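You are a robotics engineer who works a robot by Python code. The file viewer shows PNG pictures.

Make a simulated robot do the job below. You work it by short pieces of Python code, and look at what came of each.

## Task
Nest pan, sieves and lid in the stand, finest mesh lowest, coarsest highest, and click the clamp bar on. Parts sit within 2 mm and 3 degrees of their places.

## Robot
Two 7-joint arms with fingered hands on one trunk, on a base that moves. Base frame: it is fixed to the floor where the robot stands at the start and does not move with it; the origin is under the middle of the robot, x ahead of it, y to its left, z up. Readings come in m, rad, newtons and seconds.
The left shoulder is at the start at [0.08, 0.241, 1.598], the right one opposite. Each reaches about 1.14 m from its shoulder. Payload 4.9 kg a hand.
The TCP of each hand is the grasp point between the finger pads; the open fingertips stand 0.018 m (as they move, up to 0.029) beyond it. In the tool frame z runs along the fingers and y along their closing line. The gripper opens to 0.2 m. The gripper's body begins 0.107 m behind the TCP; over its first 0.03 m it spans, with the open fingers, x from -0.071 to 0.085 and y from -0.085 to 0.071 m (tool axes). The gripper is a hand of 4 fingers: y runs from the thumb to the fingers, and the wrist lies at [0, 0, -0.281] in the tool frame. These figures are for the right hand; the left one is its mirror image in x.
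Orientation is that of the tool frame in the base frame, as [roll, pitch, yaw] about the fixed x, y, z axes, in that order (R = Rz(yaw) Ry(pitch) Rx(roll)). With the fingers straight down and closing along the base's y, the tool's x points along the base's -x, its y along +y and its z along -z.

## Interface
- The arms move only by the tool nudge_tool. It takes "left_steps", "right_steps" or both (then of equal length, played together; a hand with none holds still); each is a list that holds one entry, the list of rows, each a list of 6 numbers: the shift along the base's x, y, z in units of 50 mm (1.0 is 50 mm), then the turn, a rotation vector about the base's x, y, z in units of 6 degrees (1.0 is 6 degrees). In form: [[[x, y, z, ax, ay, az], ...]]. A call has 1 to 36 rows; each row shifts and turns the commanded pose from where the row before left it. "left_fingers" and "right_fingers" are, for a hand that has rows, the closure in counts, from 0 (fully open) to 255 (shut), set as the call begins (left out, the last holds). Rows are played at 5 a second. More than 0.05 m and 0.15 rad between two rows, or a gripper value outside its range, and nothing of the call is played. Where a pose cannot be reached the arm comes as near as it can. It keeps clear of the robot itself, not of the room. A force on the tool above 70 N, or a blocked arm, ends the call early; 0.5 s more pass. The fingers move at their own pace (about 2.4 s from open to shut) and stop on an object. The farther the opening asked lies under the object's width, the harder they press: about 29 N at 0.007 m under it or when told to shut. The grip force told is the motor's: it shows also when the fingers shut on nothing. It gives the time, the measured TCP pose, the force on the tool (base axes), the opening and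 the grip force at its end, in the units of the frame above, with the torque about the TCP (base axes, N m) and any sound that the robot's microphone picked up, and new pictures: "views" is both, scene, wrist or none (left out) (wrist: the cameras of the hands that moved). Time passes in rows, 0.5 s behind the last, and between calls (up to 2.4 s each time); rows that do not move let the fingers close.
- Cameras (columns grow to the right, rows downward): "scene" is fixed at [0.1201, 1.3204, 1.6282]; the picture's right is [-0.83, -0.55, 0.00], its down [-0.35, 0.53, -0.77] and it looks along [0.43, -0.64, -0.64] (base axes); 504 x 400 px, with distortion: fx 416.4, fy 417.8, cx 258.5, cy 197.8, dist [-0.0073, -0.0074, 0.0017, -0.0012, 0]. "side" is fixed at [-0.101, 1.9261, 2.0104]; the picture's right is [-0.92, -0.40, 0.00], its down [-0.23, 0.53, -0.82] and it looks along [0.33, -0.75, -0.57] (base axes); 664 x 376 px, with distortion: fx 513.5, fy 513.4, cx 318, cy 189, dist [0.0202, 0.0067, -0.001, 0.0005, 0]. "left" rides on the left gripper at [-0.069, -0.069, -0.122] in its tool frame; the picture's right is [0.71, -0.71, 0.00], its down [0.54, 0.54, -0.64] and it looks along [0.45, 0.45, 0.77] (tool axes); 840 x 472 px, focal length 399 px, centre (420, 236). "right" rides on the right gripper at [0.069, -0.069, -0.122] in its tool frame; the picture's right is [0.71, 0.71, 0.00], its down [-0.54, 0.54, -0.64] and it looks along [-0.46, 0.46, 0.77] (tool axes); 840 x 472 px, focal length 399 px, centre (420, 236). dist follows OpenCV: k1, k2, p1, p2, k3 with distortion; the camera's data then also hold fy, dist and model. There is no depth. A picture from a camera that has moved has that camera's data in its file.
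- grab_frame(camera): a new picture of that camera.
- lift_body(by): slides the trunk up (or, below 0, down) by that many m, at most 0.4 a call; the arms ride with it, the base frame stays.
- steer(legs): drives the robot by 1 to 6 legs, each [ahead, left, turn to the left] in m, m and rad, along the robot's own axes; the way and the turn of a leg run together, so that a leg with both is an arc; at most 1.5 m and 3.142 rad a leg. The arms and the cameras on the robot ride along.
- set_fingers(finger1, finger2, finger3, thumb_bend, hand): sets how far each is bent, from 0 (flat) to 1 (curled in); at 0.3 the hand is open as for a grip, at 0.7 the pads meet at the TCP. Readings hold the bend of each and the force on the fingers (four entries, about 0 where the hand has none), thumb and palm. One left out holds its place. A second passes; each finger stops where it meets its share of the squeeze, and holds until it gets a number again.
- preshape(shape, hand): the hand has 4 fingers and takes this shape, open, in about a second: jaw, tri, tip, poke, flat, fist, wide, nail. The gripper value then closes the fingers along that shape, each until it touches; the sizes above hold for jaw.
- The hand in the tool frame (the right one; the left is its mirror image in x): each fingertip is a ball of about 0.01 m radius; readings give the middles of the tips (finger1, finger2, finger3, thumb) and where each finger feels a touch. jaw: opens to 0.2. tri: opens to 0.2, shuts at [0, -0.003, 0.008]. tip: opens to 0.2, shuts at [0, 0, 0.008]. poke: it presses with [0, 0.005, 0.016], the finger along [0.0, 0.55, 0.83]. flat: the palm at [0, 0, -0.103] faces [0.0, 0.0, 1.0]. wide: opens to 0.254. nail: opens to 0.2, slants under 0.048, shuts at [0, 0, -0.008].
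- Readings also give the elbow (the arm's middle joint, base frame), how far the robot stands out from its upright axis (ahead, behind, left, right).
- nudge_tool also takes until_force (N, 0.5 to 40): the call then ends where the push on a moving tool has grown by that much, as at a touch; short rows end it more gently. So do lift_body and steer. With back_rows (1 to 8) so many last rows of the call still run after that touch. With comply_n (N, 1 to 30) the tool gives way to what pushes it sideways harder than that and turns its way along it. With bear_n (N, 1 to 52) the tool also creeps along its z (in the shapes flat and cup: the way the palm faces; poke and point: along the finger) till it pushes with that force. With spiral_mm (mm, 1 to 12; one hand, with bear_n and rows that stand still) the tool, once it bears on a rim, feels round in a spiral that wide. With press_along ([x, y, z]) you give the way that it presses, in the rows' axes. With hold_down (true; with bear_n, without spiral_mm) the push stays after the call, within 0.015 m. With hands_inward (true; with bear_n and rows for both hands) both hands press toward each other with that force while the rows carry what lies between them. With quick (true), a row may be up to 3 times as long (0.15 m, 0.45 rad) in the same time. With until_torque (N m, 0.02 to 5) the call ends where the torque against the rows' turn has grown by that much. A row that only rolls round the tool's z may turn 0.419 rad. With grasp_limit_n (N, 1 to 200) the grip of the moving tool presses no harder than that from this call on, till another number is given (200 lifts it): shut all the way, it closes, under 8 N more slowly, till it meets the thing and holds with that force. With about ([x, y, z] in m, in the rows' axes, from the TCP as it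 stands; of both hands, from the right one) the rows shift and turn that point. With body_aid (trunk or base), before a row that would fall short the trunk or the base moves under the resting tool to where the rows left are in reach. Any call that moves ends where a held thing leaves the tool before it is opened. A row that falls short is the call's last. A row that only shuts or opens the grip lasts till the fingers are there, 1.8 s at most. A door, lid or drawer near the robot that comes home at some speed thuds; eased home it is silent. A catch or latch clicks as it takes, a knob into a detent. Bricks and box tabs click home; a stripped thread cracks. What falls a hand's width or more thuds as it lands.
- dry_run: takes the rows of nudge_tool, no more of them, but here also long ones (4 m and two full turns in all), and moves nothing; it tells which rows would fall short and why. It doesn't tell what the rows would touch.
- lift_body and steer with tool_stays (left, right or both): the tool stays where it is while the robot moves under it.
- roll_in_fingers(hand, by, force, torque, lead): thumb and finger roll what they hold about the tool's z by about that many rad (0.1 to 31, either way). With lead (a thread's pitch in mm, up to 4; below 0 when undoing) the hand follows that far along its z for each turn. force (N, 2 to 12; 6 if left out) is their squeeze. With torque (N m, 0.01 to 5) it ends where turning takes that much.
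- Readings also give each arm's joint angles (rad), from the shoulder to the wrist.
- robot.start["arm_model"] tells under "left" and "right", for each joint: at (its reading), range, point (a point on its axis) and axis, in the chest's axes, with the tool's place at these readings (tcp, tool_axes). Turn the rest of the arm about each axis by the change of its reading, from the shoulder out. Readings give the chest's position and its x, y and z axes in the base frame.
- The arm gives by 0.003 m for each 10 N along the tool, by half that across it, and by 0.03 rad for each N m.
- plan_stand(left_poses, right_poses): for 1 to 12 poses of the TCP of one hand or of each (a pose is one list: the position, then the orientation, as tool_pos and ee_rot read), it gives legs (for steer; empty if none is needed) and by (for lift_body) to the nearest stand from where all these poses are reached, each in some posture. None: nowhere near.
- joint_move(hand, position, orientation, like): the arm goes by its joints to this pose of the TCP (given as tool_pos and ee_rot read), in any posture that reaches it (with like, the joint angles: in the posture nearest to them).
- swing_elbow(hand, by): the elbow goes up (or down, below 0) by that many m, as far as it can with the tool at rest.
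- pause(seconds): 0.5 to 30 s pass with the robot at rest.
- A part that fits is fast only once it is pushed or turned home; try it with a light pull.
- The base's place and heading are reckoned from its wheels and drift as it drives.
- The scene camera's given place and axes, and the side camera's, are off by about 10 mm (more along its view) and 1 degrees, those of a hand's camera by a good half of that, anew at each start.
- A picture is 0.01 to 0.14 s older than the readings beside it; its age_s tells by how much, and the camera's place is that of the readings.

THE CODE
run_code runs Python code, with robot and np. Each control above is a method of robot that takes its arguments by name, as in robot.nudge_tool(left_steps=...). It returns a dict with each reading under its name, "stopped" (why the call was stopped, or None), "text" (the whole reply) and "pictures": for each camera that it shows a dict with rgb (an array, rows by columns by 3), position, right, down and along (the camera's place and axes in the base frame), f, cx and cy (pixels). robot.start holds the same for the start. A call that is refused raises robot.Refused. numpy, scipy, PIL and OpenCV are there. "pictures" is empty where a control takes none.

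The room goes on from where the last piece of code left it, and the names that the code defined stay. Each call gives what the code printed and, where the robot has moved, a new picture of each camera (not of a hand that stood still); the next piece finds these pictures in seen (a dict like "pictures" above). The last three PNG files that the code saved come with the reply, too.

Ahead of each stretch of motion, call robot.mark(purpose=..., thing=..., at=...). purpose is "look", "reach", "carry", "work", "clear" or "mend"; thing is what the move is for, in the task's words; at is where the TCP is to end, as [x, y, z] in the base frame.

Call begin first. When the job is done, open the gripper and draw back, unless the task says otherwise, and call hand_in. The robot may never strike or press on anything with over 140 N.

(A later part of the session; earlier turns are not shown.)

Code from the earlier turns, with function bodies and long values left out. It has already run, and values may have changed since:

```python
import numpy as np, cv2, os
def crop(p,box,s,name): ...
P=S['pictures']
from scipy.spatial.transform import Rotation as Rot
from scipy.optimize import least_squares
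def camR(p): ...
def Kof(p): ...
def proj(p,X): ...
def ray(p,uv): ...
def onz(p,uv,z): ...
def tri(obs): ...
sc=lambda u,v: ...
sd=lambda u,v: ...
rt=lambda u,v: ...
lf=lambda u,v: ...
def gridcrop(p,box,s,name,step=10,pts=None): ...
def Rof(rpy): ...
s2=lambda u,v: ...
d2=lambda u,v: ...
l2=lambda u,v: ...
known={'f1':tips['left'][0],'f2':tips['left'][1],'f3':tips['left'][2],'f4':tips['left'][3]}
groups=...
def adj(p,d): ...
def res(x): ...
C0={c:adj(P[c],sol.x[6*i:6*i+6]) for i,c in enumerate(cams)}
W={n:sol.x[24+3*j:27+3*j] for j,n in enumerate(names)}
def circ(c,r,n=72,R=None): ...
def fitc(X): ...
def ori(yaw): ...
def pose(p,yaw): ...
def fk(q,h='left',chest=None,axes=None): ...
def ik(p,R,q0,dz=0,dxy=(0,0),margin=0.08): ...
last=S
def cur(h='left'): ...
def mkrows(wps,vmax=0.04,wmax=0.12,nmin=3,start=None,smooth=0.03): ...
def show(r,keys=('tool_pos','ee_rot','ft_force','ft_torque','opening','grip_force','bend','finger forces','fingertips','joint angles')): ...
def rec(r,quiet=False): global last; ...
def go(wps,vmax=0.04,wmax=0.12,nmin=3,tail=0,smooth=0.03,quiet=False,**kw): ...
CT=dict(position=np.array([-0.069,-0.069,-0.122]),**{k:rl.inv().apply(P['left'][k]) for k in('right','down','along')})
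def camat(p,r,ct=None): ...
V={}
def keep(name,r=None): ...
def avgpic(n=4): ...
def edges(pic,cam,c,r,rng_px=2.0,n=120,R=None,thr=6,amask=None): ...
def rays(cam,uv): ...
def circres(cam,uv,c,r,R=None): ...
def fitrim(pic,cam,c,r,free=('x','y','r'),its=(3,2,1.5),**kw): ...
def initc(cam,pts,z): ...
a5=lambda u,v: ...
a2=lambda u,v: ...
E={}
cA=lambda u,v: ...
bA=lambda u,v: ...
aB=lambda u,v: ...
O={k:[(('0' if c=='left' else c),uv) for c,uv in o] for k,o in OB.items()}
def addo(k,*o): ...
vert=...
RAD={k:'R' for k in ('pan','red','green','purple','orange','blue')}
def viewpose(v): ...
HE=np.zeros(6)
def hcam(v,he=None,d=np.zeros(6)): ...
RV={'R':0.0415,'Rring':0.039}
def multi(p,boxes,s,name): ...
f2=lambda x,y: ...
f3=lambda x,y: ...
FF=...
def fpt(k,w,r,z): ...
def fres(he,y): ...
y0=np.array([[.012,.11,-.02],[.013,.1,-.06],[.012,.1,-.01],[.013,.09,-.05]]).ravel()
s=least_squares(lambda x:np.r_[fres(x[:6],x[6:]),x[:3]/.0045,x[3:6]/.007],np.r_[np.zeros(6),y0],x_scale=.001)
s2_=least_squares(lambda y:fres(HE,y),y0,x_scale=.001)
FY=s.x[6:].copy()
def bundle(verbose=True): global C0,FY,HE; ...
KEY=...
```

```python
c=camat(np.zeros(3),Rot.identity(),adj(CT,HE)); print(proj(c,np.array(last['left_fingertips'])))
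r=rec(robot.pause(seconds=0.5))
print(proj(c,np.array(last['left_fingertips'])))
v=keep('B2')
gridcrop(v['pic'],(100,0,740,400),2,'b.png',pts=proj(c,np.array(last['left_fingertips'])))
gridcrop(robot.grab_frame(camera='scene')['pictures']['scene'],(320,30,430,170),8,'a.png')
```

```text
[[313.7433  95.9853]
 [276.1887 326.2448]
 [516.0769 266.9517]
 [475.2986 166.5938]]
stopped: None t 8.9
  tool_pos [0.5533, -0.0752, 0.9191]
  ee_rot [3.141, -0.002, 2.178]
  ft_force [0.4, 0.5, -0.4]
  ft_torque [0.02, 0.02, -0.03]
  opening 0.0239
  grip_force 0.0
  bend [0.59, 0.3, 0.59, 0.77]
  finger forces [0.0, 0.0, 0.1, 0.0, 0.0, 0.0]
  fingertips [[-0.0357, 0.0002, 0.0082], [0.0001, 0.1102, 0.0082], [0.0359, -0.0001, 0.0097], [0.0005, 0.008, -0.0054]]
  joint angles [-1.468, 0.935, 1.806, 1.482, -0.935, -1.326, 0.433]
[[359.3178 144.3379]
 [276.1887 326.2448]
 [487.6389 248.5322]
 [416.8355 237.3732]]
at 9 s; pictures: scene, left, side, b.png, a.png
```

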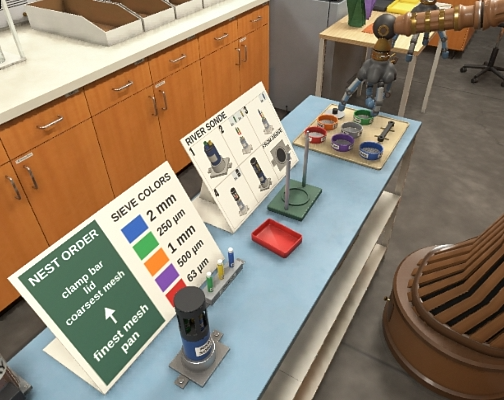

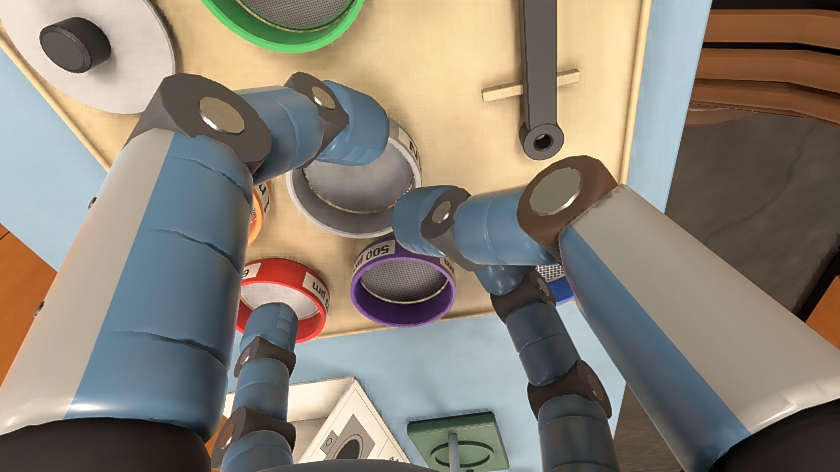

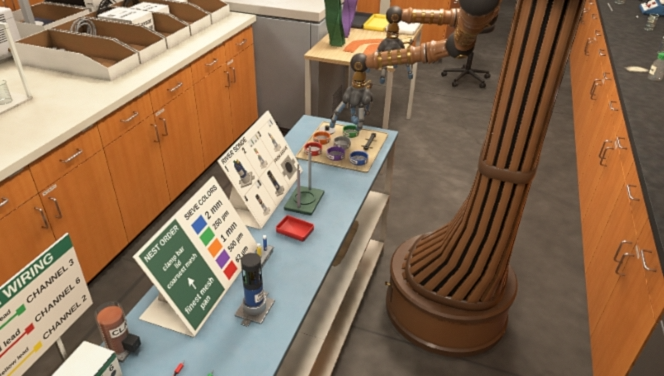

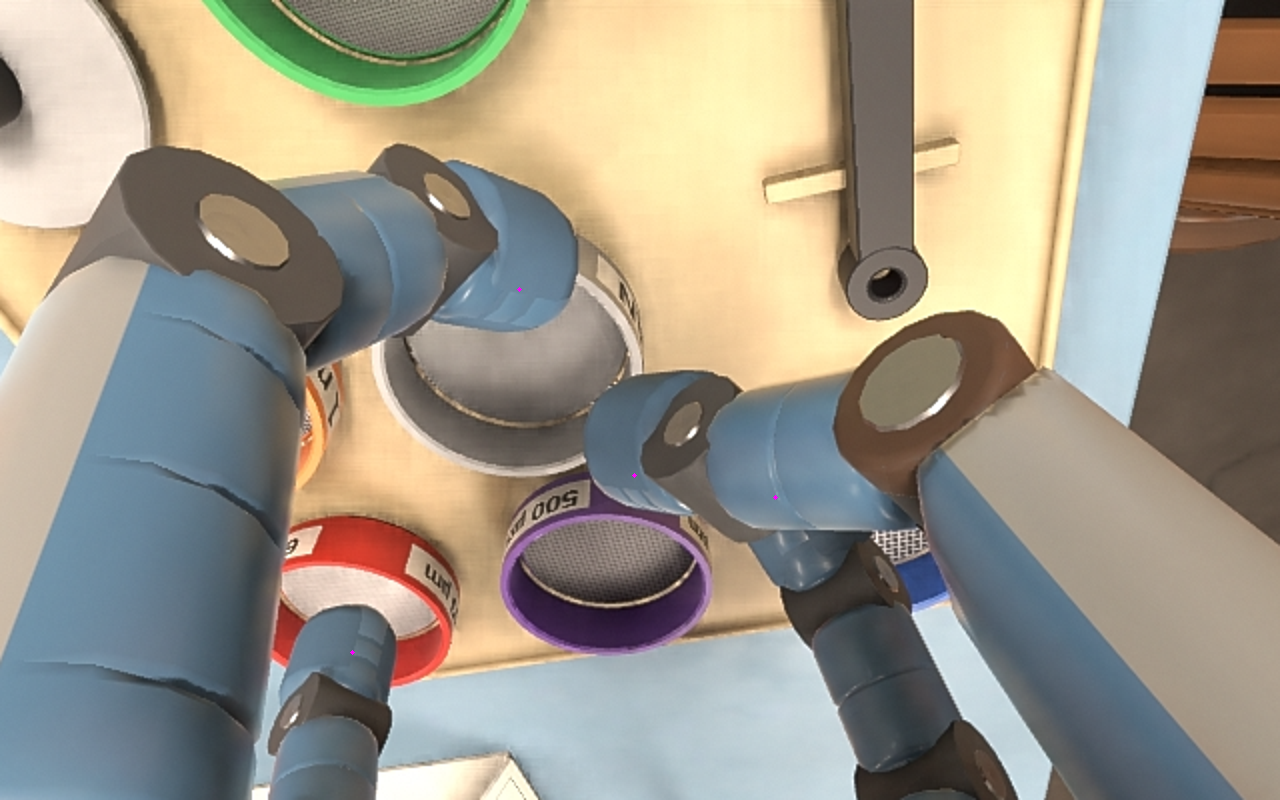

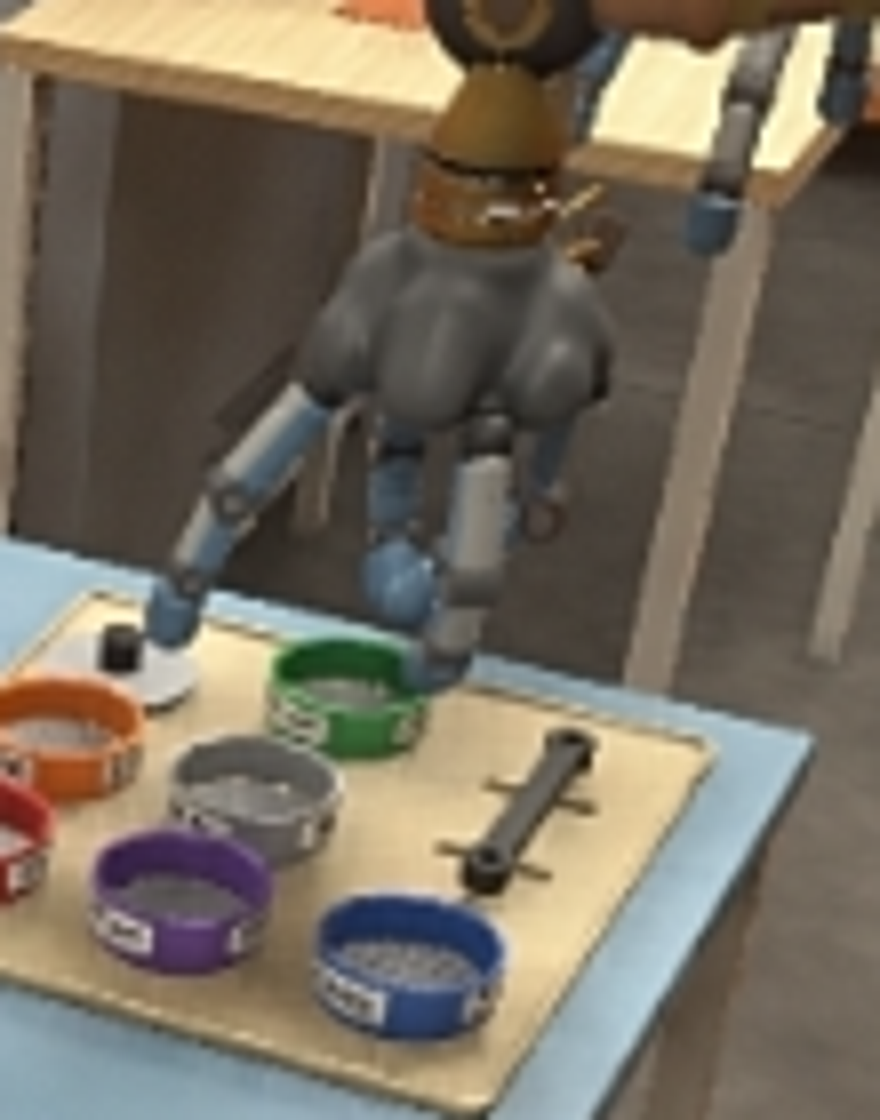

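```python
cB=C0['B']; R_=RV['R']; pc=W['pan']
def zfit(cam,pts,c,r):
    s=least_squares(lambda z:circres(cam,np.array(pts),np.r_[c[:2],z],r),[c[2]-0.02],x_scale=.001); return s.x[0],s.fun.round(1)
def rfit(cam,pts,c):
    s=least_squares(lambda r:circres(cam,np.array(pts),c,r[0]),[0.037],x_scale=.001); return s.x[0],s.fun.round(1)
zb=zfit(cB,[a5(400,86),a5(500,100),a5(600,145),a5(300,100)],pc,R_); print('wall bottom',zb, pc[2]-zb[0])
print('inner top r',rfit(cB,[a5(390,199),a5(520,220),a5(640,290),a5(250,218),a5(99,420),a5(738,490)],pc))
print('inner bottom r',rfit(cB,[a5(470,618),a5(300,578),a5(600,592)],np.r_[pc[:2],zb[0]]))
print('disc r',rfit(cB,[a5(470,607),a5(305,568),a5(598,582),a5(165,350)],np.r_[pc[:2],zb[0]]))
c=camat(np.zeros(3),Rot.identity(),adj(CT,HE))
def onplane(c,uv,ax,val):
    d=rays(c,uv)[0]; return c['position']+d*(val-c['position'][ax])/d[ax]
print('f1 .59',onplane(c,(222,115),1,-0.012),onplane(c,(323,97),1,-0.012))
print('f1 .5',onplane(c,(175,91),1,-0.012),onplane(c,(270,52),1,-0.012))
print('th .77',onplane(c,(555,191),0,-0.012),onplane(c,(441,211),0,-0.012))
print('th .65',onplane(c,(631,137),0,-0.012),onplane(c,(508,143),0,-0.012))
gridcrop(V['B2']['pic'],(0,0,200,130),6,'a.png')
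gridcrop(V['B2']['pic'],(470,0,600,170),6,'b.png')
```

```text
wall bottom (np.float64(0.8111148110040495), array([ 0.3, -0.2, -0.8,  0.9])) 0.023327354131758238
inner top r (np.float64(0.03836875800495605), array([-0.9, -0.2,  0. ,  0.6,  0. ,  0.3]))
inner bottom r (np.float64(0.037912419887573934), array([-0.4,  0.2,  0.2]))
disc r (np.float64(0.03588132644172257), array([-0.4,  0.3,  0.7, -0.5]))
f1 .59 [-0.0718 -0.012  -0.0459] [-0.0565 -0.012  -0.0088]
f1 .5 [-0.0796 -0.012  -0.0485] [-0.0732 -0.012  -0.009 ]
th .77 [-0.012  -0.0474 -0.0459] [-0.012  -0.0148 -0.0224]
th .65 [-0.012  -0.0652 -0.0453] [-0.012  -0.0413 -0.0151]
at 9 s; pictures: a.png, b.png
```

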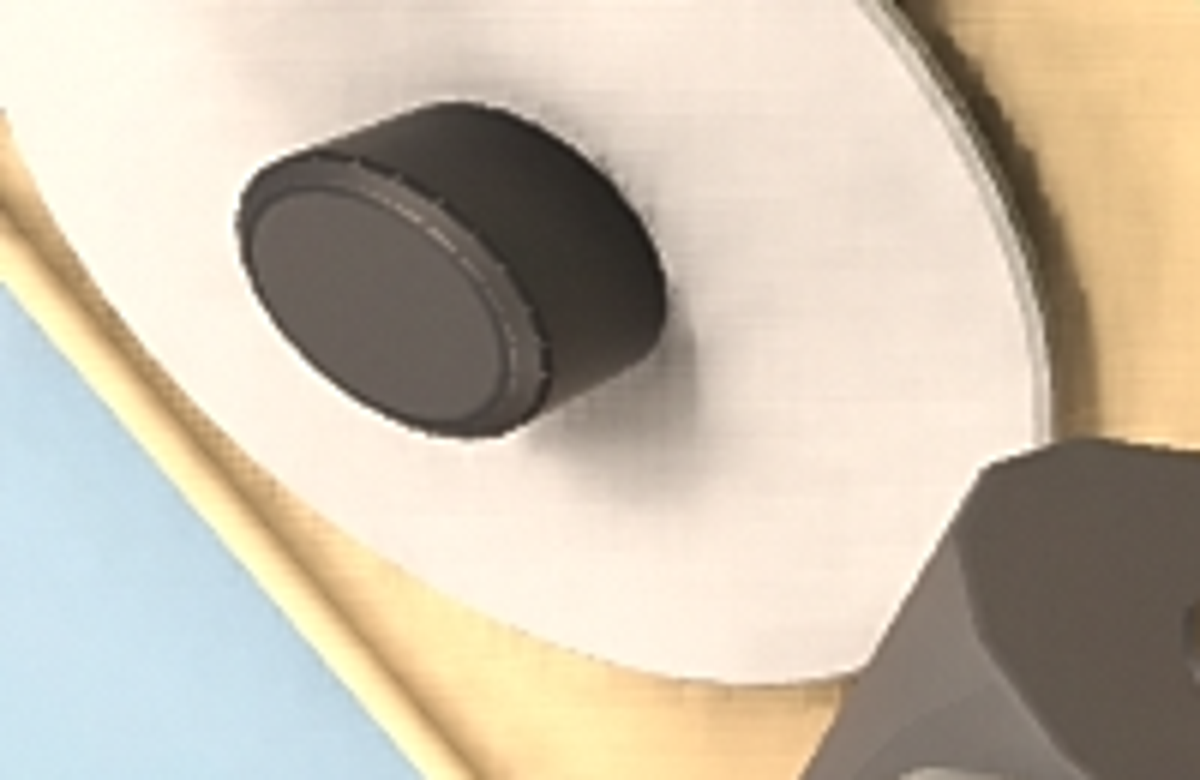

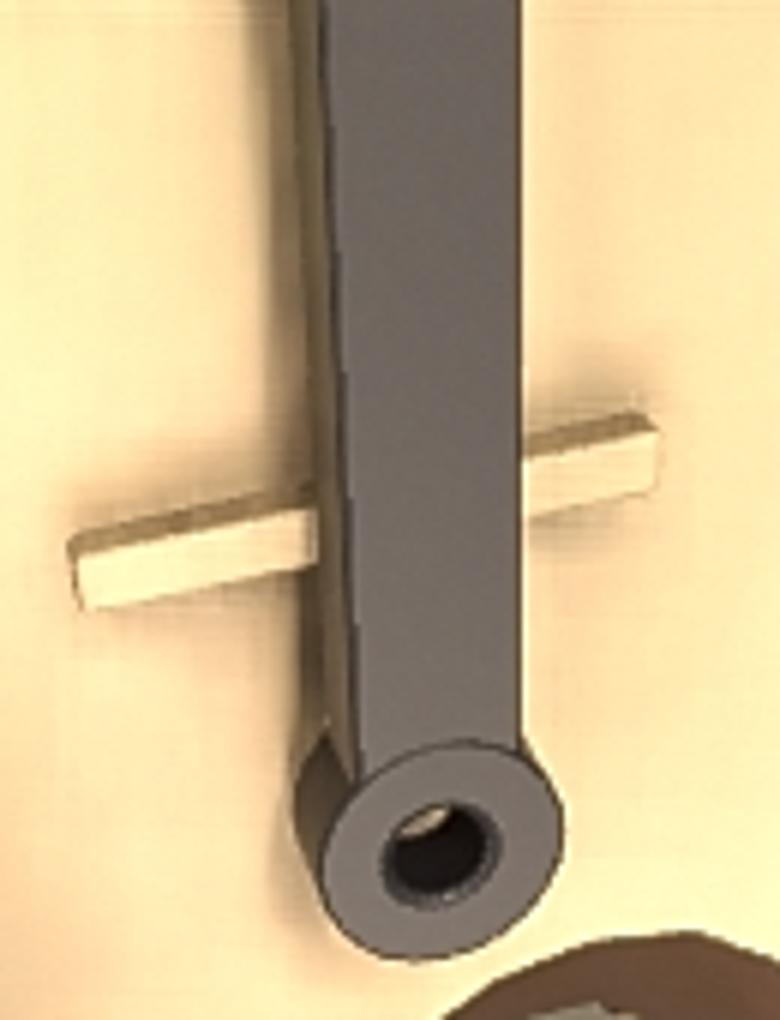

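```python
def ori(yaw,tilt=0):
    return Rot.from_euler('z',yaw,degrees=True)*Rot.from_euler('x',tilt,degrees=True)*Rot.from_euler('xyz',[np.pi,0,np.pi])
def far(yaw): return Rot.from_euler('z',yaw,degrees=True).apply([0,1,0])
TILT=6.5
r=rec(robot.set_fingers(finger1=0.625,finger2=0.32,finger3=0.625,thumb_bend=0.68,hand='left'))
yaw=-57
tgt=W['pan']-far(yaw)*0.048; tgt[2]=0.866
robot.mark(purpose="reach",thing="pan",at=[float(tgt[0]),float(tgt[1]),0.829])
r=go([(tgt,ori(yaw,TILT))],vmax=0.025,wmax=0.05,tail=1)
v=keep('C'); v['pic']=avgpic(3)
c=hcam(v)
pp=np.vstack([proj(c,circ(W[k],RV['R'],40)) for k in ('pan','purple','blue','orange','red')])
gridcrop(v['pic'],(150,50,700,450),2,'a.png',pts=pp)
```

```text
stopped: None t 10.0
  tool_pos [0.5532, -0.0752, 0.9191]
  ee_rot [3.141, -0.002, 2.178]
  ft_force [-1.0, 0.5, -0.5]
  ft_torque [0.02, -0.02, 0.0]
  opening 0.0169
  grip_force 0.1
  bend [0.62, 0.32, 0.62, 0.7]
  finger forces [0.0, 0.1, 0.0, 0.0, 0.0, 0.0]
  fingertips [[-0.0314, 0.0005, 0.0088], [-0.0007, 0.1033, 0.0087], [0.0303, -0.0003, 0.0072], [-0.0001, -0.0066, 0.0]]
  joint angles [-1.468, 0.935, 1.806, 1.482, -0.935, -1.326, 0.433]
stopped: None t 11.7
  tool_pos [0.5657, -0.065, 0.8672]
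  ee_rot [3.032, -0.001, 2.149]
  ft_force [0.2, -0.5, -0.8]
  ft_torque [0.0, 0.01, -0.03]
  opening 0.0173
  grip_force 0.0
  bend [0.62, 0.32, 0.62, 0.7]
  finger forces [0.1, 0.0, 0.1, 0.0, 0.0, 0.0]
  fingertips [[-0.0314, 0.0005, 0.0088], [-0.0007, 0.1033, 0.0087], [0.0303, -0.0003, 0.0072], [-0.0001, -0.0055, -0.0008]]
  joint angles [-1.485, 0.845, 1.801, 1.379, -0.918, -1.173, 0.506]
  ["left joints allow a turn about the tool's z of: [4.014, -2.793]"]
at 12 s; pictures: scene, left, side, a.png
```

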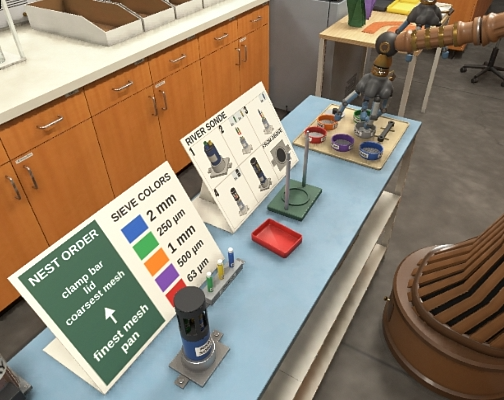

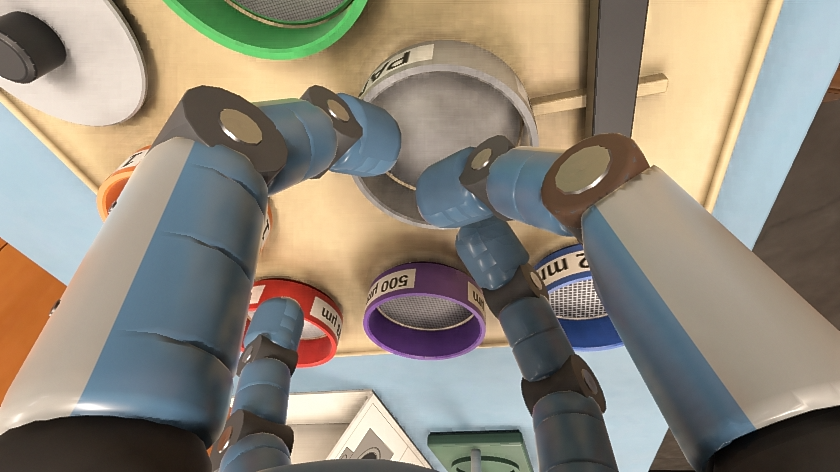

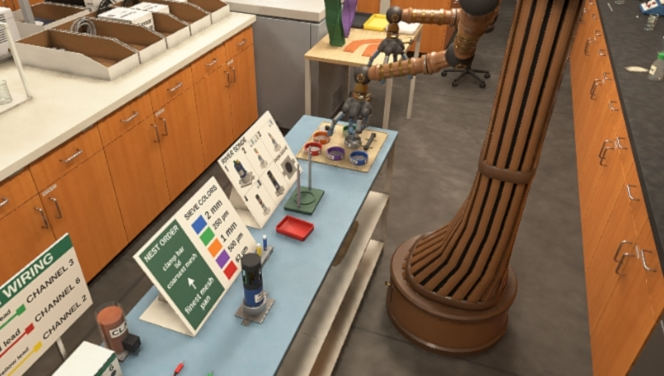

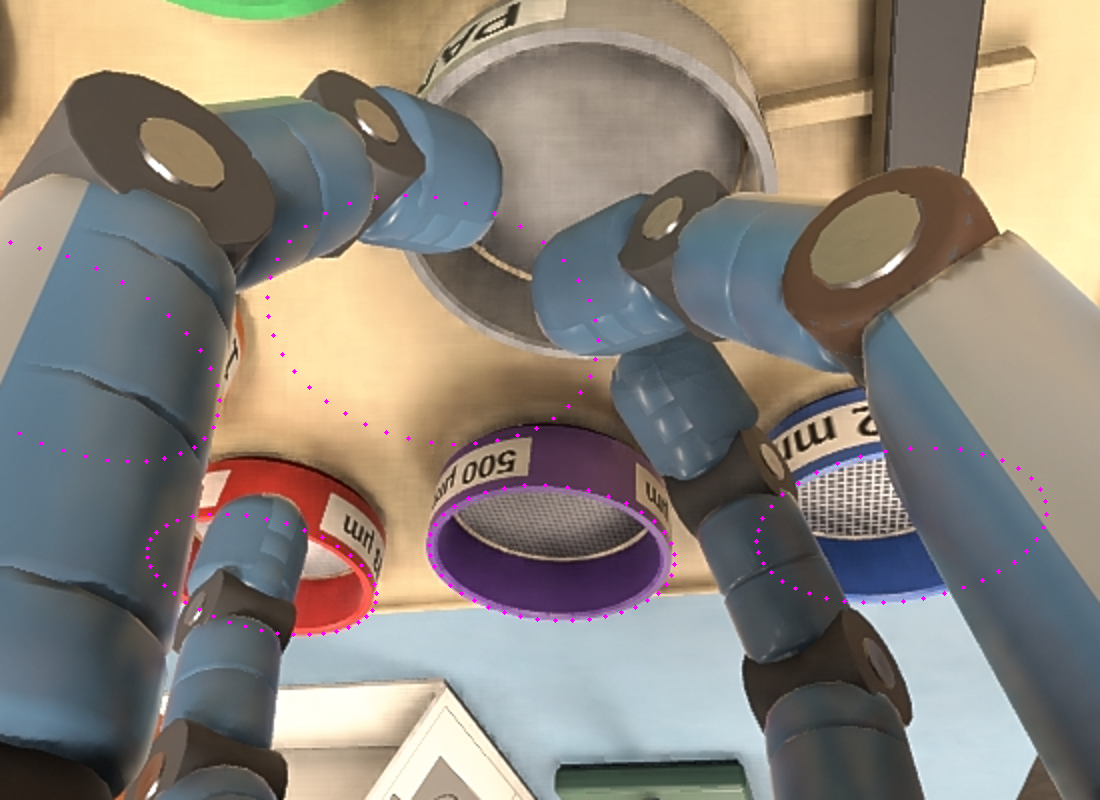

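```python
print(last['text'])
cC=hcam(V['C'])
cc=lambda u,v:(150+u/2,50+v/2)
c,r_=initc(cC,[cc(420,100),cc(500,42),cc(590,28),cc(700,65),cc(775,170),cc(405,250),cc(470,320),cc(570,356)],W['pan'][2])
x,e,sd_=fitrim(V['C']['pic'],cC,c,r_,its=(2,1.5)); print(c,r_,x,len(e),sd_)
gridcrop(V['C']['pic'],(300,20,620,260),4,'a.png',pts=e)
ps=robot.grab_frame(camera='scene')['pictures']['scene']
gridcrop(ps,(290,80,420,180),8,'b.png')
pr=robot.grab_frame(camera='right')['pictures']['right']
gridcrop(pr,(420,170,700,440),4,'c.png')
```

```text
time_s: 11.7
left_tool_pos: [0.5657, -0.065, 0.8672]
left_ee_rot: [3.032, -0.001, 2.149]
left_ft_force: [0.2, -0.5, -0.8]
left_ft_torque: [0.0, 0.01, -0.03]
left_opening: 0.0173
left_grip_force: 0.0
left_shape: fingers
left_bend: [0.62, 0.32, 0.62, 0.7]
left_finger forces: [0.1, 0.0, 0.1, 0.0, 0.0, 0.0]
left_fingertips: [[-0.0314, 0.0005, 0.0088], [-0.0007, 0.1033, 0.0087], [0.0303, -0.0003, 0.0072], [-0.0001, -0.0055, -0.0008]]
left_joint angles: [-1.485, 0.845, 1.801, 1.379, -0.918, -1.173, 0.506]
left_elbow: [0.1474, -0.0817, 1.2976]
right_tool_pos: [0.5305, -0.4777, 1.0152]
right_ee_rot: [3.139, -0.002, -3.141]
right_ft_force: [0.4, 0.0, -0.3]
right_ft_torque: [0.01, 0.03, -0.01]
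right_opening: 0.1999
right_grip_force: 0.1
right_shape: jaw
right_bend: [0.3, 0.3, 0.3, 0.3]
right_finger forces: [0.0, 0.0, 0.1, 0.1, 0.0, 0.1]
right_fingertips: [[0.109, 0.0, 0.0079], [0.0004, 0.1087, 0.0087], [-0.1095, -0.0007, 0.0076], [0.0007, -0.1101, 0.0081]]
right_joint angles: [1.55, 0.902, -1.761, 1.841, 0.878, -1.593, -1.22]
right_elbow: [0.1292, -0.5877, 1.3176]
left joints allow a turn about the tool's z of: [4.014, -2.793]
trunk travel left (down, up): [-0.616, 0.224]
robot x, y, heading: [0.0015, -0.0054, 0.002]
stands out: [0.668, 0.3, 0.332, 0.68]
chest position: [0.005, -0.0048, 1.599]
chest axes: [[1.0, 0.0, -0.0028], [0.0, 1.0, 0.0032], [0.0028, -0.0032, 1.0]]
[ 0.5619 -0.0673  0.8344] 0.04024198936026199 [ 0.5619 -0.0665  0.8344  0.0408] 70 0.20622915378059442
at 12 s; pictures: a.png, b.png, c.png
```

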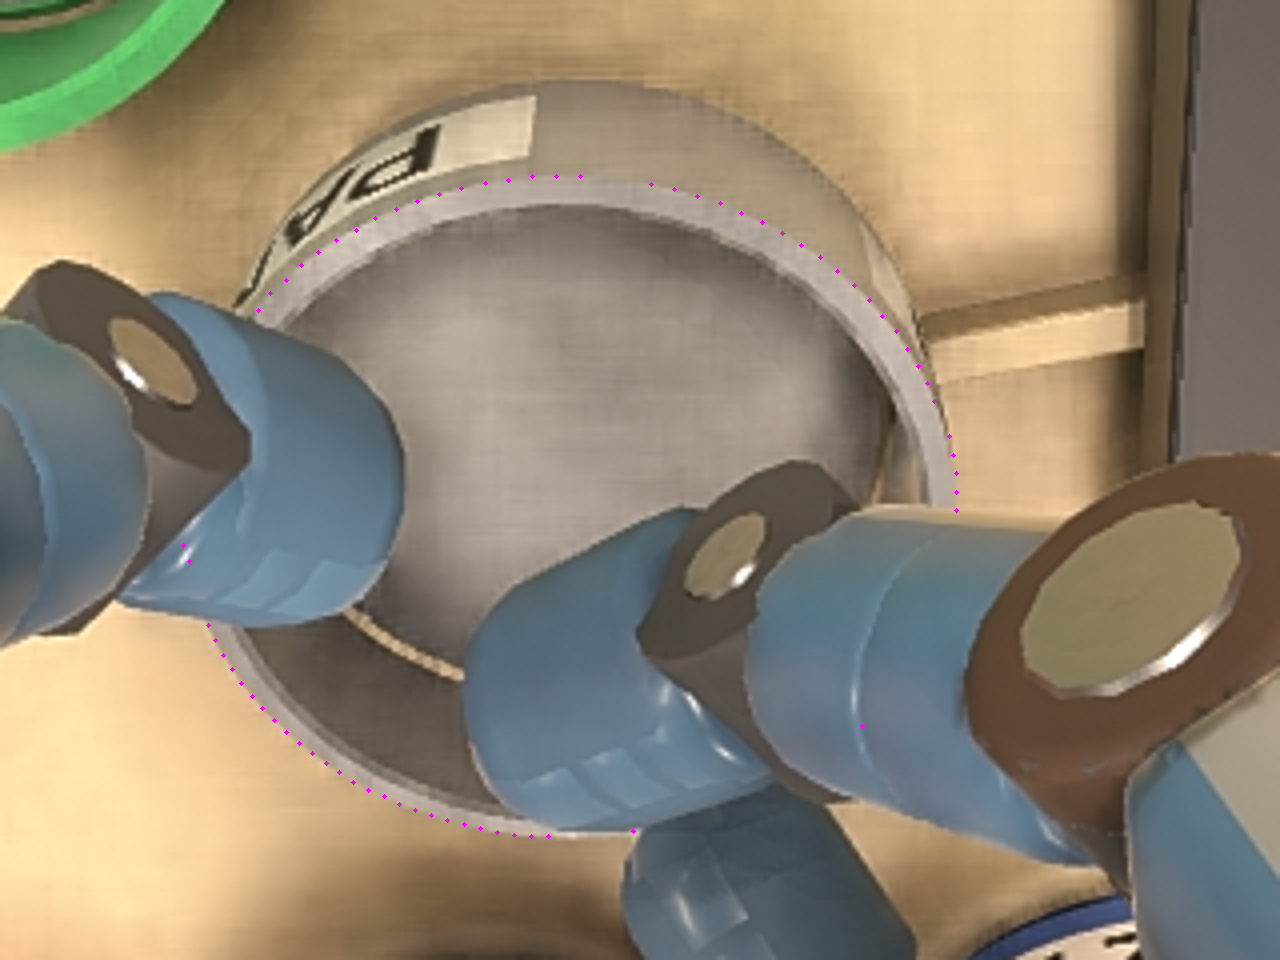

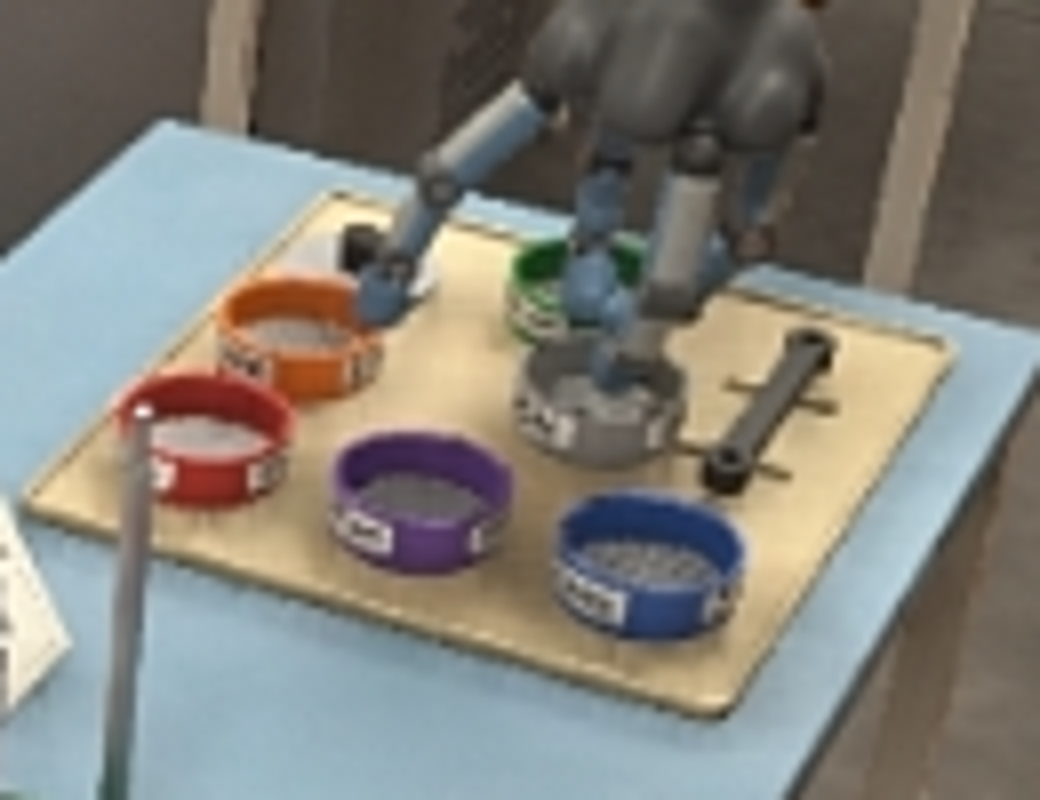

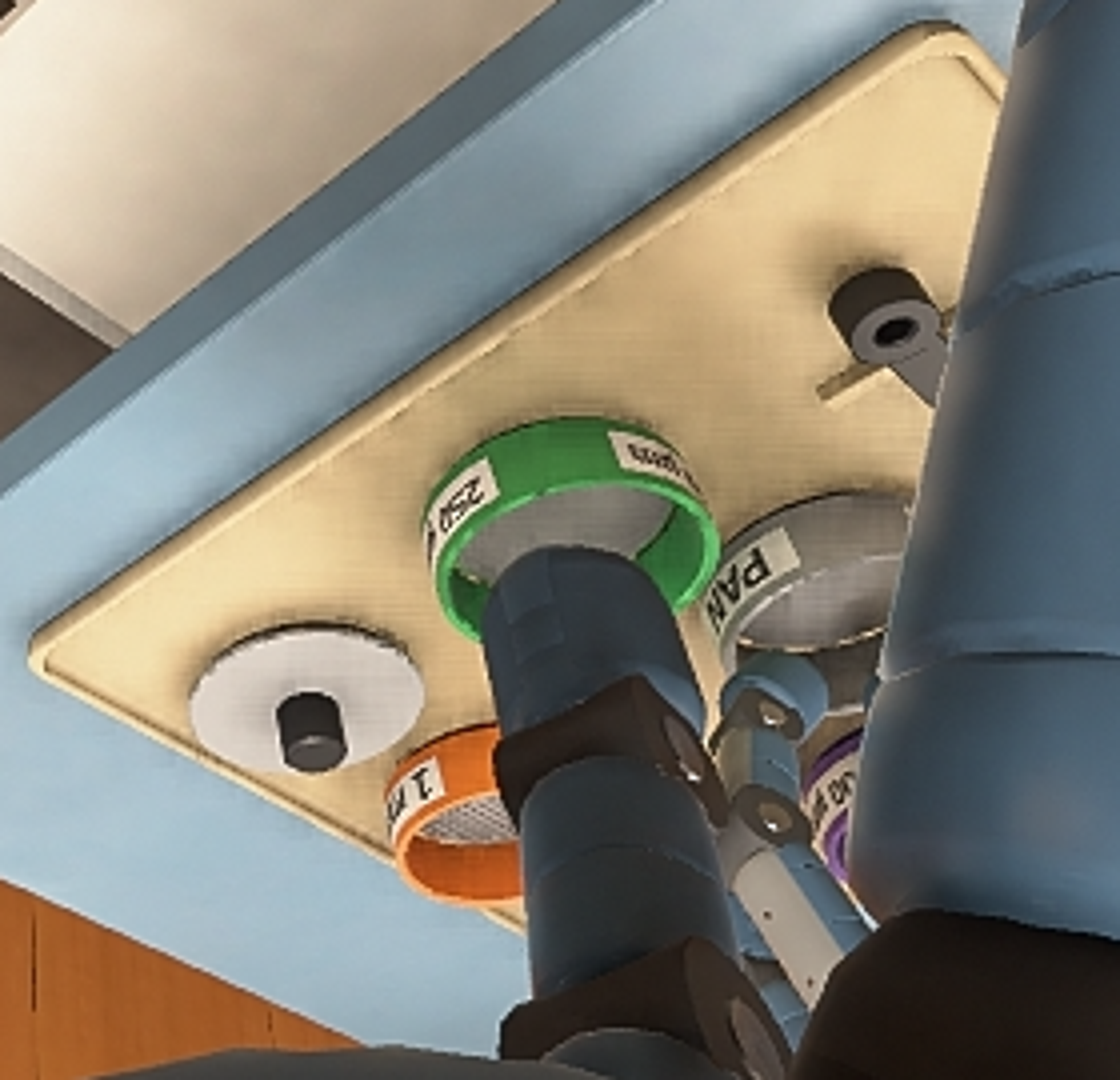

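```python
W['pan2']=x[:3].copy(); O['pan2']=[]; RAD['pan2']='R'; groups['rim'].append('pan2'); E[('C','pan2')]=e
FB=np.array([0.3,0.5,0.59,0.65,0.77])
FJ=np.array([[.094,-.055,.103,-.018,.110,.008],[.0796,-.0485,.0732,-.009,.057,.014],[.0718,-.046,.0565,-.009,.036,.009],[.065,-.045,.043,-.014,.0215,.006],[.047,-.046,.0148,-.022,-.008,-.005]])
DIRS=np.array([[-1,0,0],[0,1,0],[1,0,0],[0,-1,0]],float)
def handpts(bends):
    out=[]
    for d,b in zip(DIRS,bends):
        j=[np.interp(b,FB,FJ[:,i]) for i in range(6)]
        ch=np.array([[.055,-.115],j[0:2],j[2:4],j[4:6]])
        for a,b_,r0,r1 in ((ch[0],ch[1],.015,.015),(ch[1],ch[2],.014,.014),(ch[2],ch[3],.014,.012)):
            for t in np.linspace(0,1,6):
                q=a+(b_-a)*t; out.append(np.r_[d*q[0]+[0,0,q[1]],r0+(r1-r0)*t])
    return np.array(out)
def dcyl(X,c,r,zt):
    dr=np.linalg.norm(X[:,:2]-c[:2],axis=1)-r; dz=X[:,2]-zt
    return np.where((dr<0)&(dz<0),np.maximum(dr,dz),np.hypot(np.maximum(dr,0),np.maximum(dz,0)))
def clear(p,r,bends,others):
    H=handpts(bends); X=p+r.apply(H[:,:3]); o={}
    for k in others:
        if k=='bar':
            o[k]=min((dcyl(X,W['eye_near']+(W['eye_far']-W['eye_near'])*t,.012 if t in(0,1) else .009,.825)-H[:,3]).min() for t in np.linspace(0,1,21))
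        elif k=='lid': o[k]=min((dcyl(X,W['knob'],.041,.815)-H[:,3]).min(),(dcyl(X,W['knob'],.011,.835)-H[:,3]).min())
        else: o[k]=(dcyl(X,W[k],.041,.835)-H[:,3]).min()
    return o
BV=[.62,.32,.62,.70]
for name,others in [('pan2',['red','green','purple','orange','blue','bar','lid']),('red',['green','purple','orange','blue','bar','lid']),('green',['purple','orange','blue','bar','lid'])]:
    print(name)
    for yaw in range(-280,80,10):
        p=W[name]-far(yaw)*0.044; p[2]=0.830
        o=clear(p,ori(yaw,TILT),BV,others); k=min(o,key=o.get)
        if o[k]>0.0: print('  ',yaw,k,round(o[k],4))
```

```text
pan2
   -240 bar 0.0003
   -230 bar 0.0047
   -220 bar 0.0112
   -210 purple 0.0086
   -200 purple 0.0038
   -190 purple 0.0034
red
   -240 purple 0.0072
   -230 purple 0.0167
   -220 orange 0.0244
   -210 orange 0.0145
   -200 orange 0.0058
green
   -280 lid 0.0161
   -270 lid 0.0122
   -260 lid 0.011
   -250 lid 0.0119
   -240 lid 0.0152
   -230 lid 0.0135
   -220 lid 0.0118
   -210 lid 0.0122
   -200 lid 0.0147
   -190 lid 0.0189
   -180 lid 0.0253
   -170 orange 0.0305
   -160 bar 0.0291
   -150 bar 0.0256
   -140 bar 0.0229
   -130 bar 0.021
   -120 bar 0.0236
   -110 bar 0.0201
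   -100 bar 0.0171
   -90 lid 0.0139
   -80 lid 0.0123
   -70 lid 0.0134
   -60 lid 0.0171
   -50 lid 0.0233
   -40 bar 0.0215
   -30 bar 0.0217
   -20 bar 0.0263
   -10 bar 0.0338
   0 bar 0.0437
   10 lid 0.0356
   20 lid 0.0267
   30 lid 0.0198
   40 lid 0.0153
   50 lid 0.0126
   60 lid 0.0118
   70 lid 0.013
at 12 s; pictures: none, as the robot has not moved
```

```python
yaw=-217
tgt=W['pan2']-far(yaw)*0.047; tgt[2]=0.864
robot.mark(purpose="reach",thing="pan",at=[float(tgt[0]),float(tgt[1]),0.830])
mid=(cur()[0]+tgt)/2; mid[2]=0.874
wp=[(mid,ori(-137,TILT)),(tgt,ori(yaw,TILT))]
print(robot.dry_run(left_steps=[mkrows(wp,wmax=0.14)])['text'])
r=go(wp,wmax=0.14,tail=1)
v=keep('D'); v['pic']=avgpic(3)
c=hcam(v)
pp=np.vstack([proj(c,circ(W[k],RV['R'],40)) for k in ('pan2','green')])
gridcrop(v['pic'],(150,50,700,450),2,'a.png',pts=pp)
```

```text
every row is in reach
left fingertips at the last pose, as now bent (base frame): [[0.565, -0.011, 0.857], [0.526, -0.112, 0.869], [0.612, -0.048, 0.857], [0.593, -0.024, 0.865]]
stopped: None t 16.6
  tool_pos [0.5894, -0.0287, 0.864]
  ee_rot [3.028, 0.007, -0.647]
  ft_force [-0.8, -0.1, 0.0]
  ft_torque [0.01, 0.03, 0.0]
  opening 0.0169
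  grip_force 0.0
  bend [0.62, 0.32, 0.62, 0.7]
  finger forces [0.1, 0.0, 0.1, 0.0, 0.0, 0.0]
  fingertips [[-0.0314, 0.0005, 0.0088], [-0.0007, 0.1033, 0.0087], [0.0303, -0.0003, 0.0072], [-0.0002, -0.0046, -0.0003]]
  joint angles [-1.161, 0.461, 1.122, 1.3, -0.316, -1.578, -2.114]
  ["left joints allow a turn about the tool's z of: [1.047, -5.76]"]
at 17 s; pictures: scene, left, side, a.png
```

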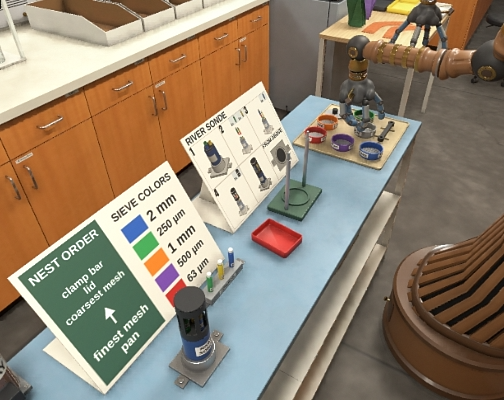

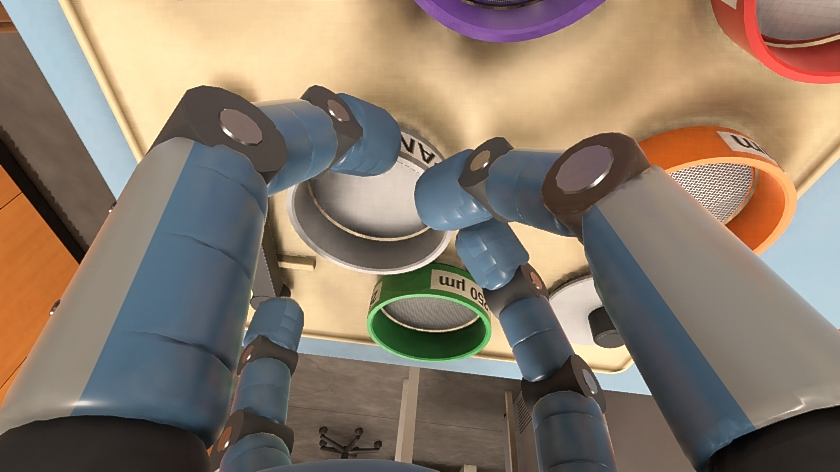

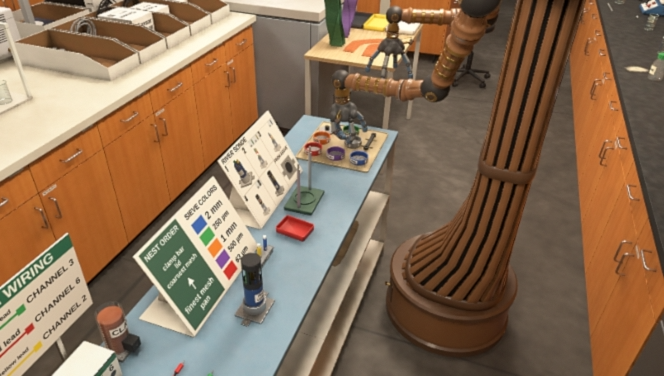

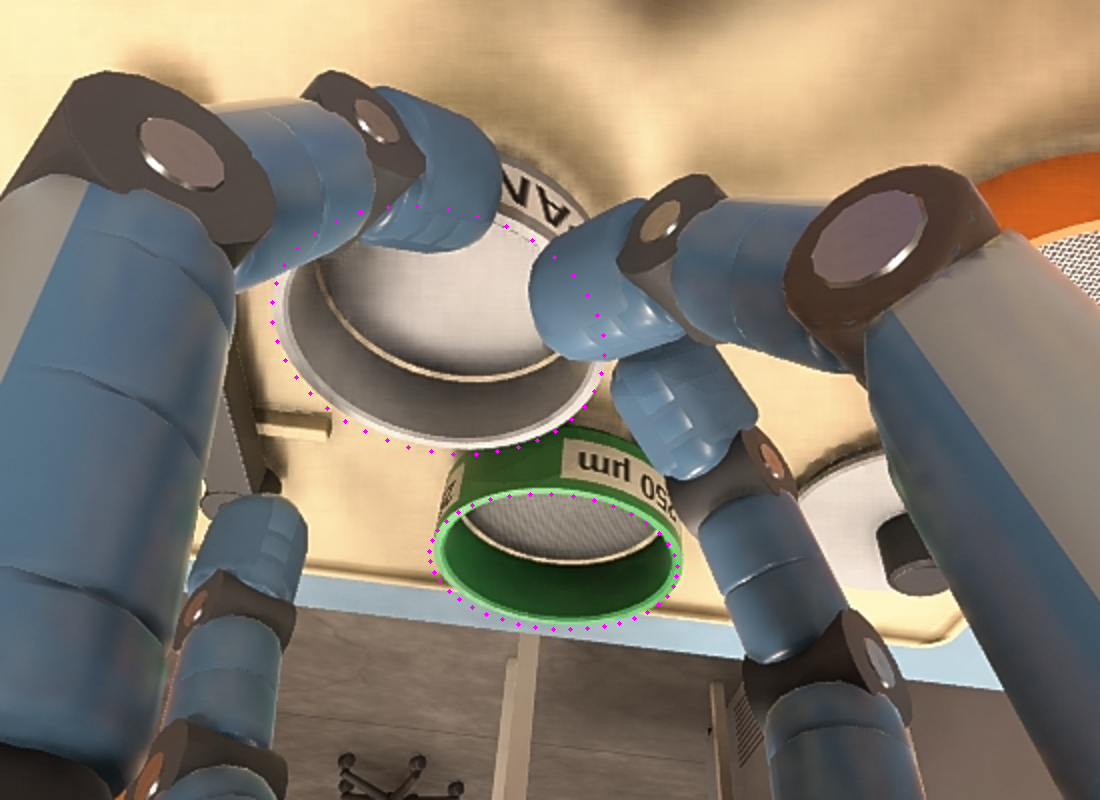

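```python
def fmask(bends,grow=0.002):
    c=camat(np.zeros(3),Rot.identity(),adj(CT,HE)); H=handpts(bends); m=np.zeros((472,840),np.uint8)
    Hs=[]
    for i in range(0,len(H),6):
        for t in np.linspace(0,1,25): Hs.append(H[i]+(H[i+5]-H[i])*t)
    for h in Hs:
        d=h[:3]-c['position']; z=d@c['along']
        if z<0.02: continue
        u=d/np.linalg.norm(d); a=np.cross(u,[0,0,1.]);a/=np.linalg.norm(a);b=np.cross(u,a)
        an=np.linspace(0,2*np.pi,20); pts=h[:3]+(h[3]+grow)*(np.outer(np.cos(an),a)+np.outer(np.sin(an),b))
        if ((pts-c['position'])@c['along']).min()<0.005: continue
        cv2.fillConvexPoly(m,np.clip(proj(c,pts),-3000,3000).astype(np.int32),1)
    return m>0
def unmasked(e,m):
    if m is None or len(e)==0: return e
    return e[~m[np.clip(e[:,1].astype(int),0,471),np.clip(e[:,0].astype(int),0,839)]]
def fitrim(pic,cam,c,r,free=('x','y'),its=(3,2,1.5),mask=None,**kw):
    x=np.r_[c,r].astype(float); idx=['xyzr'.index(k) for k in free]
    for rp in its:
        e=unmasked(edges(pic,cam,x[:3],x[3],rp,**kw),mask)
        def f(y):
            z=x.copy(); z[idx]=y; return circres(cam,e,z[:3],z[3])
        s=least_squares(f,x[idx],loss='cauchy',f_scale=0.4,x_scale=0.001); x[idx]=s.x
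    good=np.abs(s.fun)<0.7
    return x,e[good],round(float(np.std(s.fun[good])),2)
def fitman(v,pts,name,z=None,mask=None,free=('x','y','r')):
    cam=hcam(v); c,r_=initc(cam,pts,W[name][2] if z is None else z)
    return fitrim(v['pic'],cam,c,r_,free=free,its=(1.8,1.3),mask=mask,n=180)
MV=fmask(BV)
man={('D','pan2'):[cc(276,310),cc(320,393),cc(460,449),cc(560,425),cc(607,362),cc(505,205),cc(550,226)],
('D','green'):[cc(434,550),cc(550,488),cc(682,555),cc(570,624),cc(470,600)],
('D','purple'):[(415,1),(450,27),(505,42),(560,31),(605,2)],
('D','red'):[(744,2),(755,45),(790,73),(835,83)],
('D','orange'):[(668,170),(700,155),(735,152),(780,170),(796,205),(780,238),(760,255)],
('C','purple'):[cc(427,540),cc(545,484),cc(672,555),cc(565,620)],
('C','green'):[(164,2),(210,40),(275,59),(330,46),(367,3)]}
allp={'C':[],'D':[]}
for (k,n),pts in man.items():
    x,e,sd_=fitman(V[k],pts,n,mask=MV); print(k,n,x,len(e),sd_); E[(k,n)]=e; allp[k]+=list(e)
E[('C','pan2')]=unmasked(E[('C','pan2')],MV)
q=dict(V['D']['pic']); q['rgb']=np.where(MV[...,None],q['rgb']//2,q['rgb'])
gridcrop(q,(0,0,840,472),2,'a.png',pts=allp['D'])
KEY=['pan2']+KEY[1:]
bundle(KEY)
```

```text
D pan2 [ 0.5627 -0.0628  0.8344  0.0418] 72 0.31
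D green [ 0.6054 -0.1555  0.8344  0.0406] 97 0.16
D purple [0.5957 0.0669 0.8344 0.041 ] 44 0.16
D red [0.7034 0.0714 0.8346 0.0406] 34 0.23
D orange [ 0.7041 -0.0427  0.8344  0.0457] 33 0.27
C purple [0.5953 0.0639 0.8344 0.0406] 159 0.16
C green [ 0.6049 -0.1587  0.8344  0.041 ] 56 0.15
cost 158.64481781695898 HE [ 0.0012  0.0093  0.004  -0.0031  0.0118 -0.0076] +- [0.0005 0.0005 0.0021 0.0011 0.0012 0.0016] {'R': np.float64(0.040769602943122214), 'Rring': np.float64(0.03800194380991784)}
{'A': array([-0.0002, -0.0008, -0.0001, -0.001 ,  0.0001, -0.    ]), 'B': array([ 0.0007,  0.0003,  0.0001,  0.0005, -0.0012, -0.0006]), '0': array([ 0.0001,  0.0004, -0.0001,  0.0002,  0.0005, -0.0003]), 'C': array([-0.    , -0.    ,  0.0001,  0.0002,  0.0002,  0.0005]), 'D': array([-0.0004, -0.0002, -0.    ,  0.0006, -0.0012,  0.0001])}
[[ 0.0119  0.1018 -0.0191]
 [ 0.0111  0.0928 -0.0555]
 [ 0.0122  0.0936 -0.0131]
 [ 0.0132  0.0815 -0.0492]]
knob [ 0.7215 -0.1345  0.8337] [0.0016 0.0021 0.0026] [('scene', [0.1, 0.1]), ('side', [-0.0, -0.0]), ('right', [-0.0, 0.1])]
eye_far [ 0.4963 -0.1705  0.8251] [0.0012 0.0021 0.0025] [('scene', [0.1, 0.1]), ('side', [-0.2, -0.2]), ('right', [0.0, -0.0])]
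eye_near [ 0.4897 -0.0427  0.8251] [0.0008 0.001  0.0025] [('scene', [0.1, 0.1]), ('side', [0.2, -0.1]), ('B', [-0.1, 0.0])]
green [ 0.6055 -0.1571  0.8342] [0.0005 0.0006 0.0021] [('scene', [0.2, -0.5]), ('side', [0.2, -0.2]), ('right', [-0.3, 0.2])]
post_near_top [0.5796 0.491  1.0132] [0.0006 0.0008 0.0021] [('scene', [0.2, -0.0]), ('side', [-0.0, -0.7]), ('0', [-0.4, -0.3]), ('A', [0.6, 0.2])]
post_far_base [0.5911 0.3635 0.8147] [0.0006 0.0009 0.0023] [('scene', [0.1, -0.2]), ('side', [0.0, 0.3]), ('A', [0.3, 0.9]), ('B', [0.2, -2.6])]
ring [0.5854 0.4275 0.8196] [0.0005 0.0008 0.0022] [('scene', [0.1, -0.9]), ('side', [-0.1, -0.7])]
blue [0.4877 0.0606 0.8342] [0.0005 0.0007 0.0021] [('scene', [-0.1, 0.3]), ('side', [0.0, 0.3])]
purple [0.595  0.0653 0.8345] [0.0004 0.0006 0.0021] [('scene', [0.1, 0.6]), ('side', [0.1, 0.6])]
orange [ 0.708  -0.0401  0.8335] [0.0007 0.0004 0.0021] [('scene', [0.2, 0.5]), ('side', [0.3, 0.3])]
sign1 [0.6584 0.6506 0.8   ] [0.0009 0.0012 0.0024] [('scene', [0.8, 0.5]), ('side', [0.0, 0.4]), ('0', [-0.3, -0.2]), ('A', [-0.0, -0.2])]
post_far_top [0.5911 0.3636 1.0132] [0.0006 0.0009 0.0021] [('A', [-0.1, -0.0])]
post_near_sh [0.5796 0.4909 0.9894] [0.0005 0.0008 0.0021] [('A', [0.0, -0.2]), ('0', [-0.2, -0.0])]
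red [0.7027 0.0704 0.8343] [0.0007 0.0006 0.0021] [('scene', [0.1, -0.1])]
pan2 [ 0.5623 -0.0654  0.8344] [0.0004 0.0004 0.0021] []
at 17 s; pictures: a.png
```

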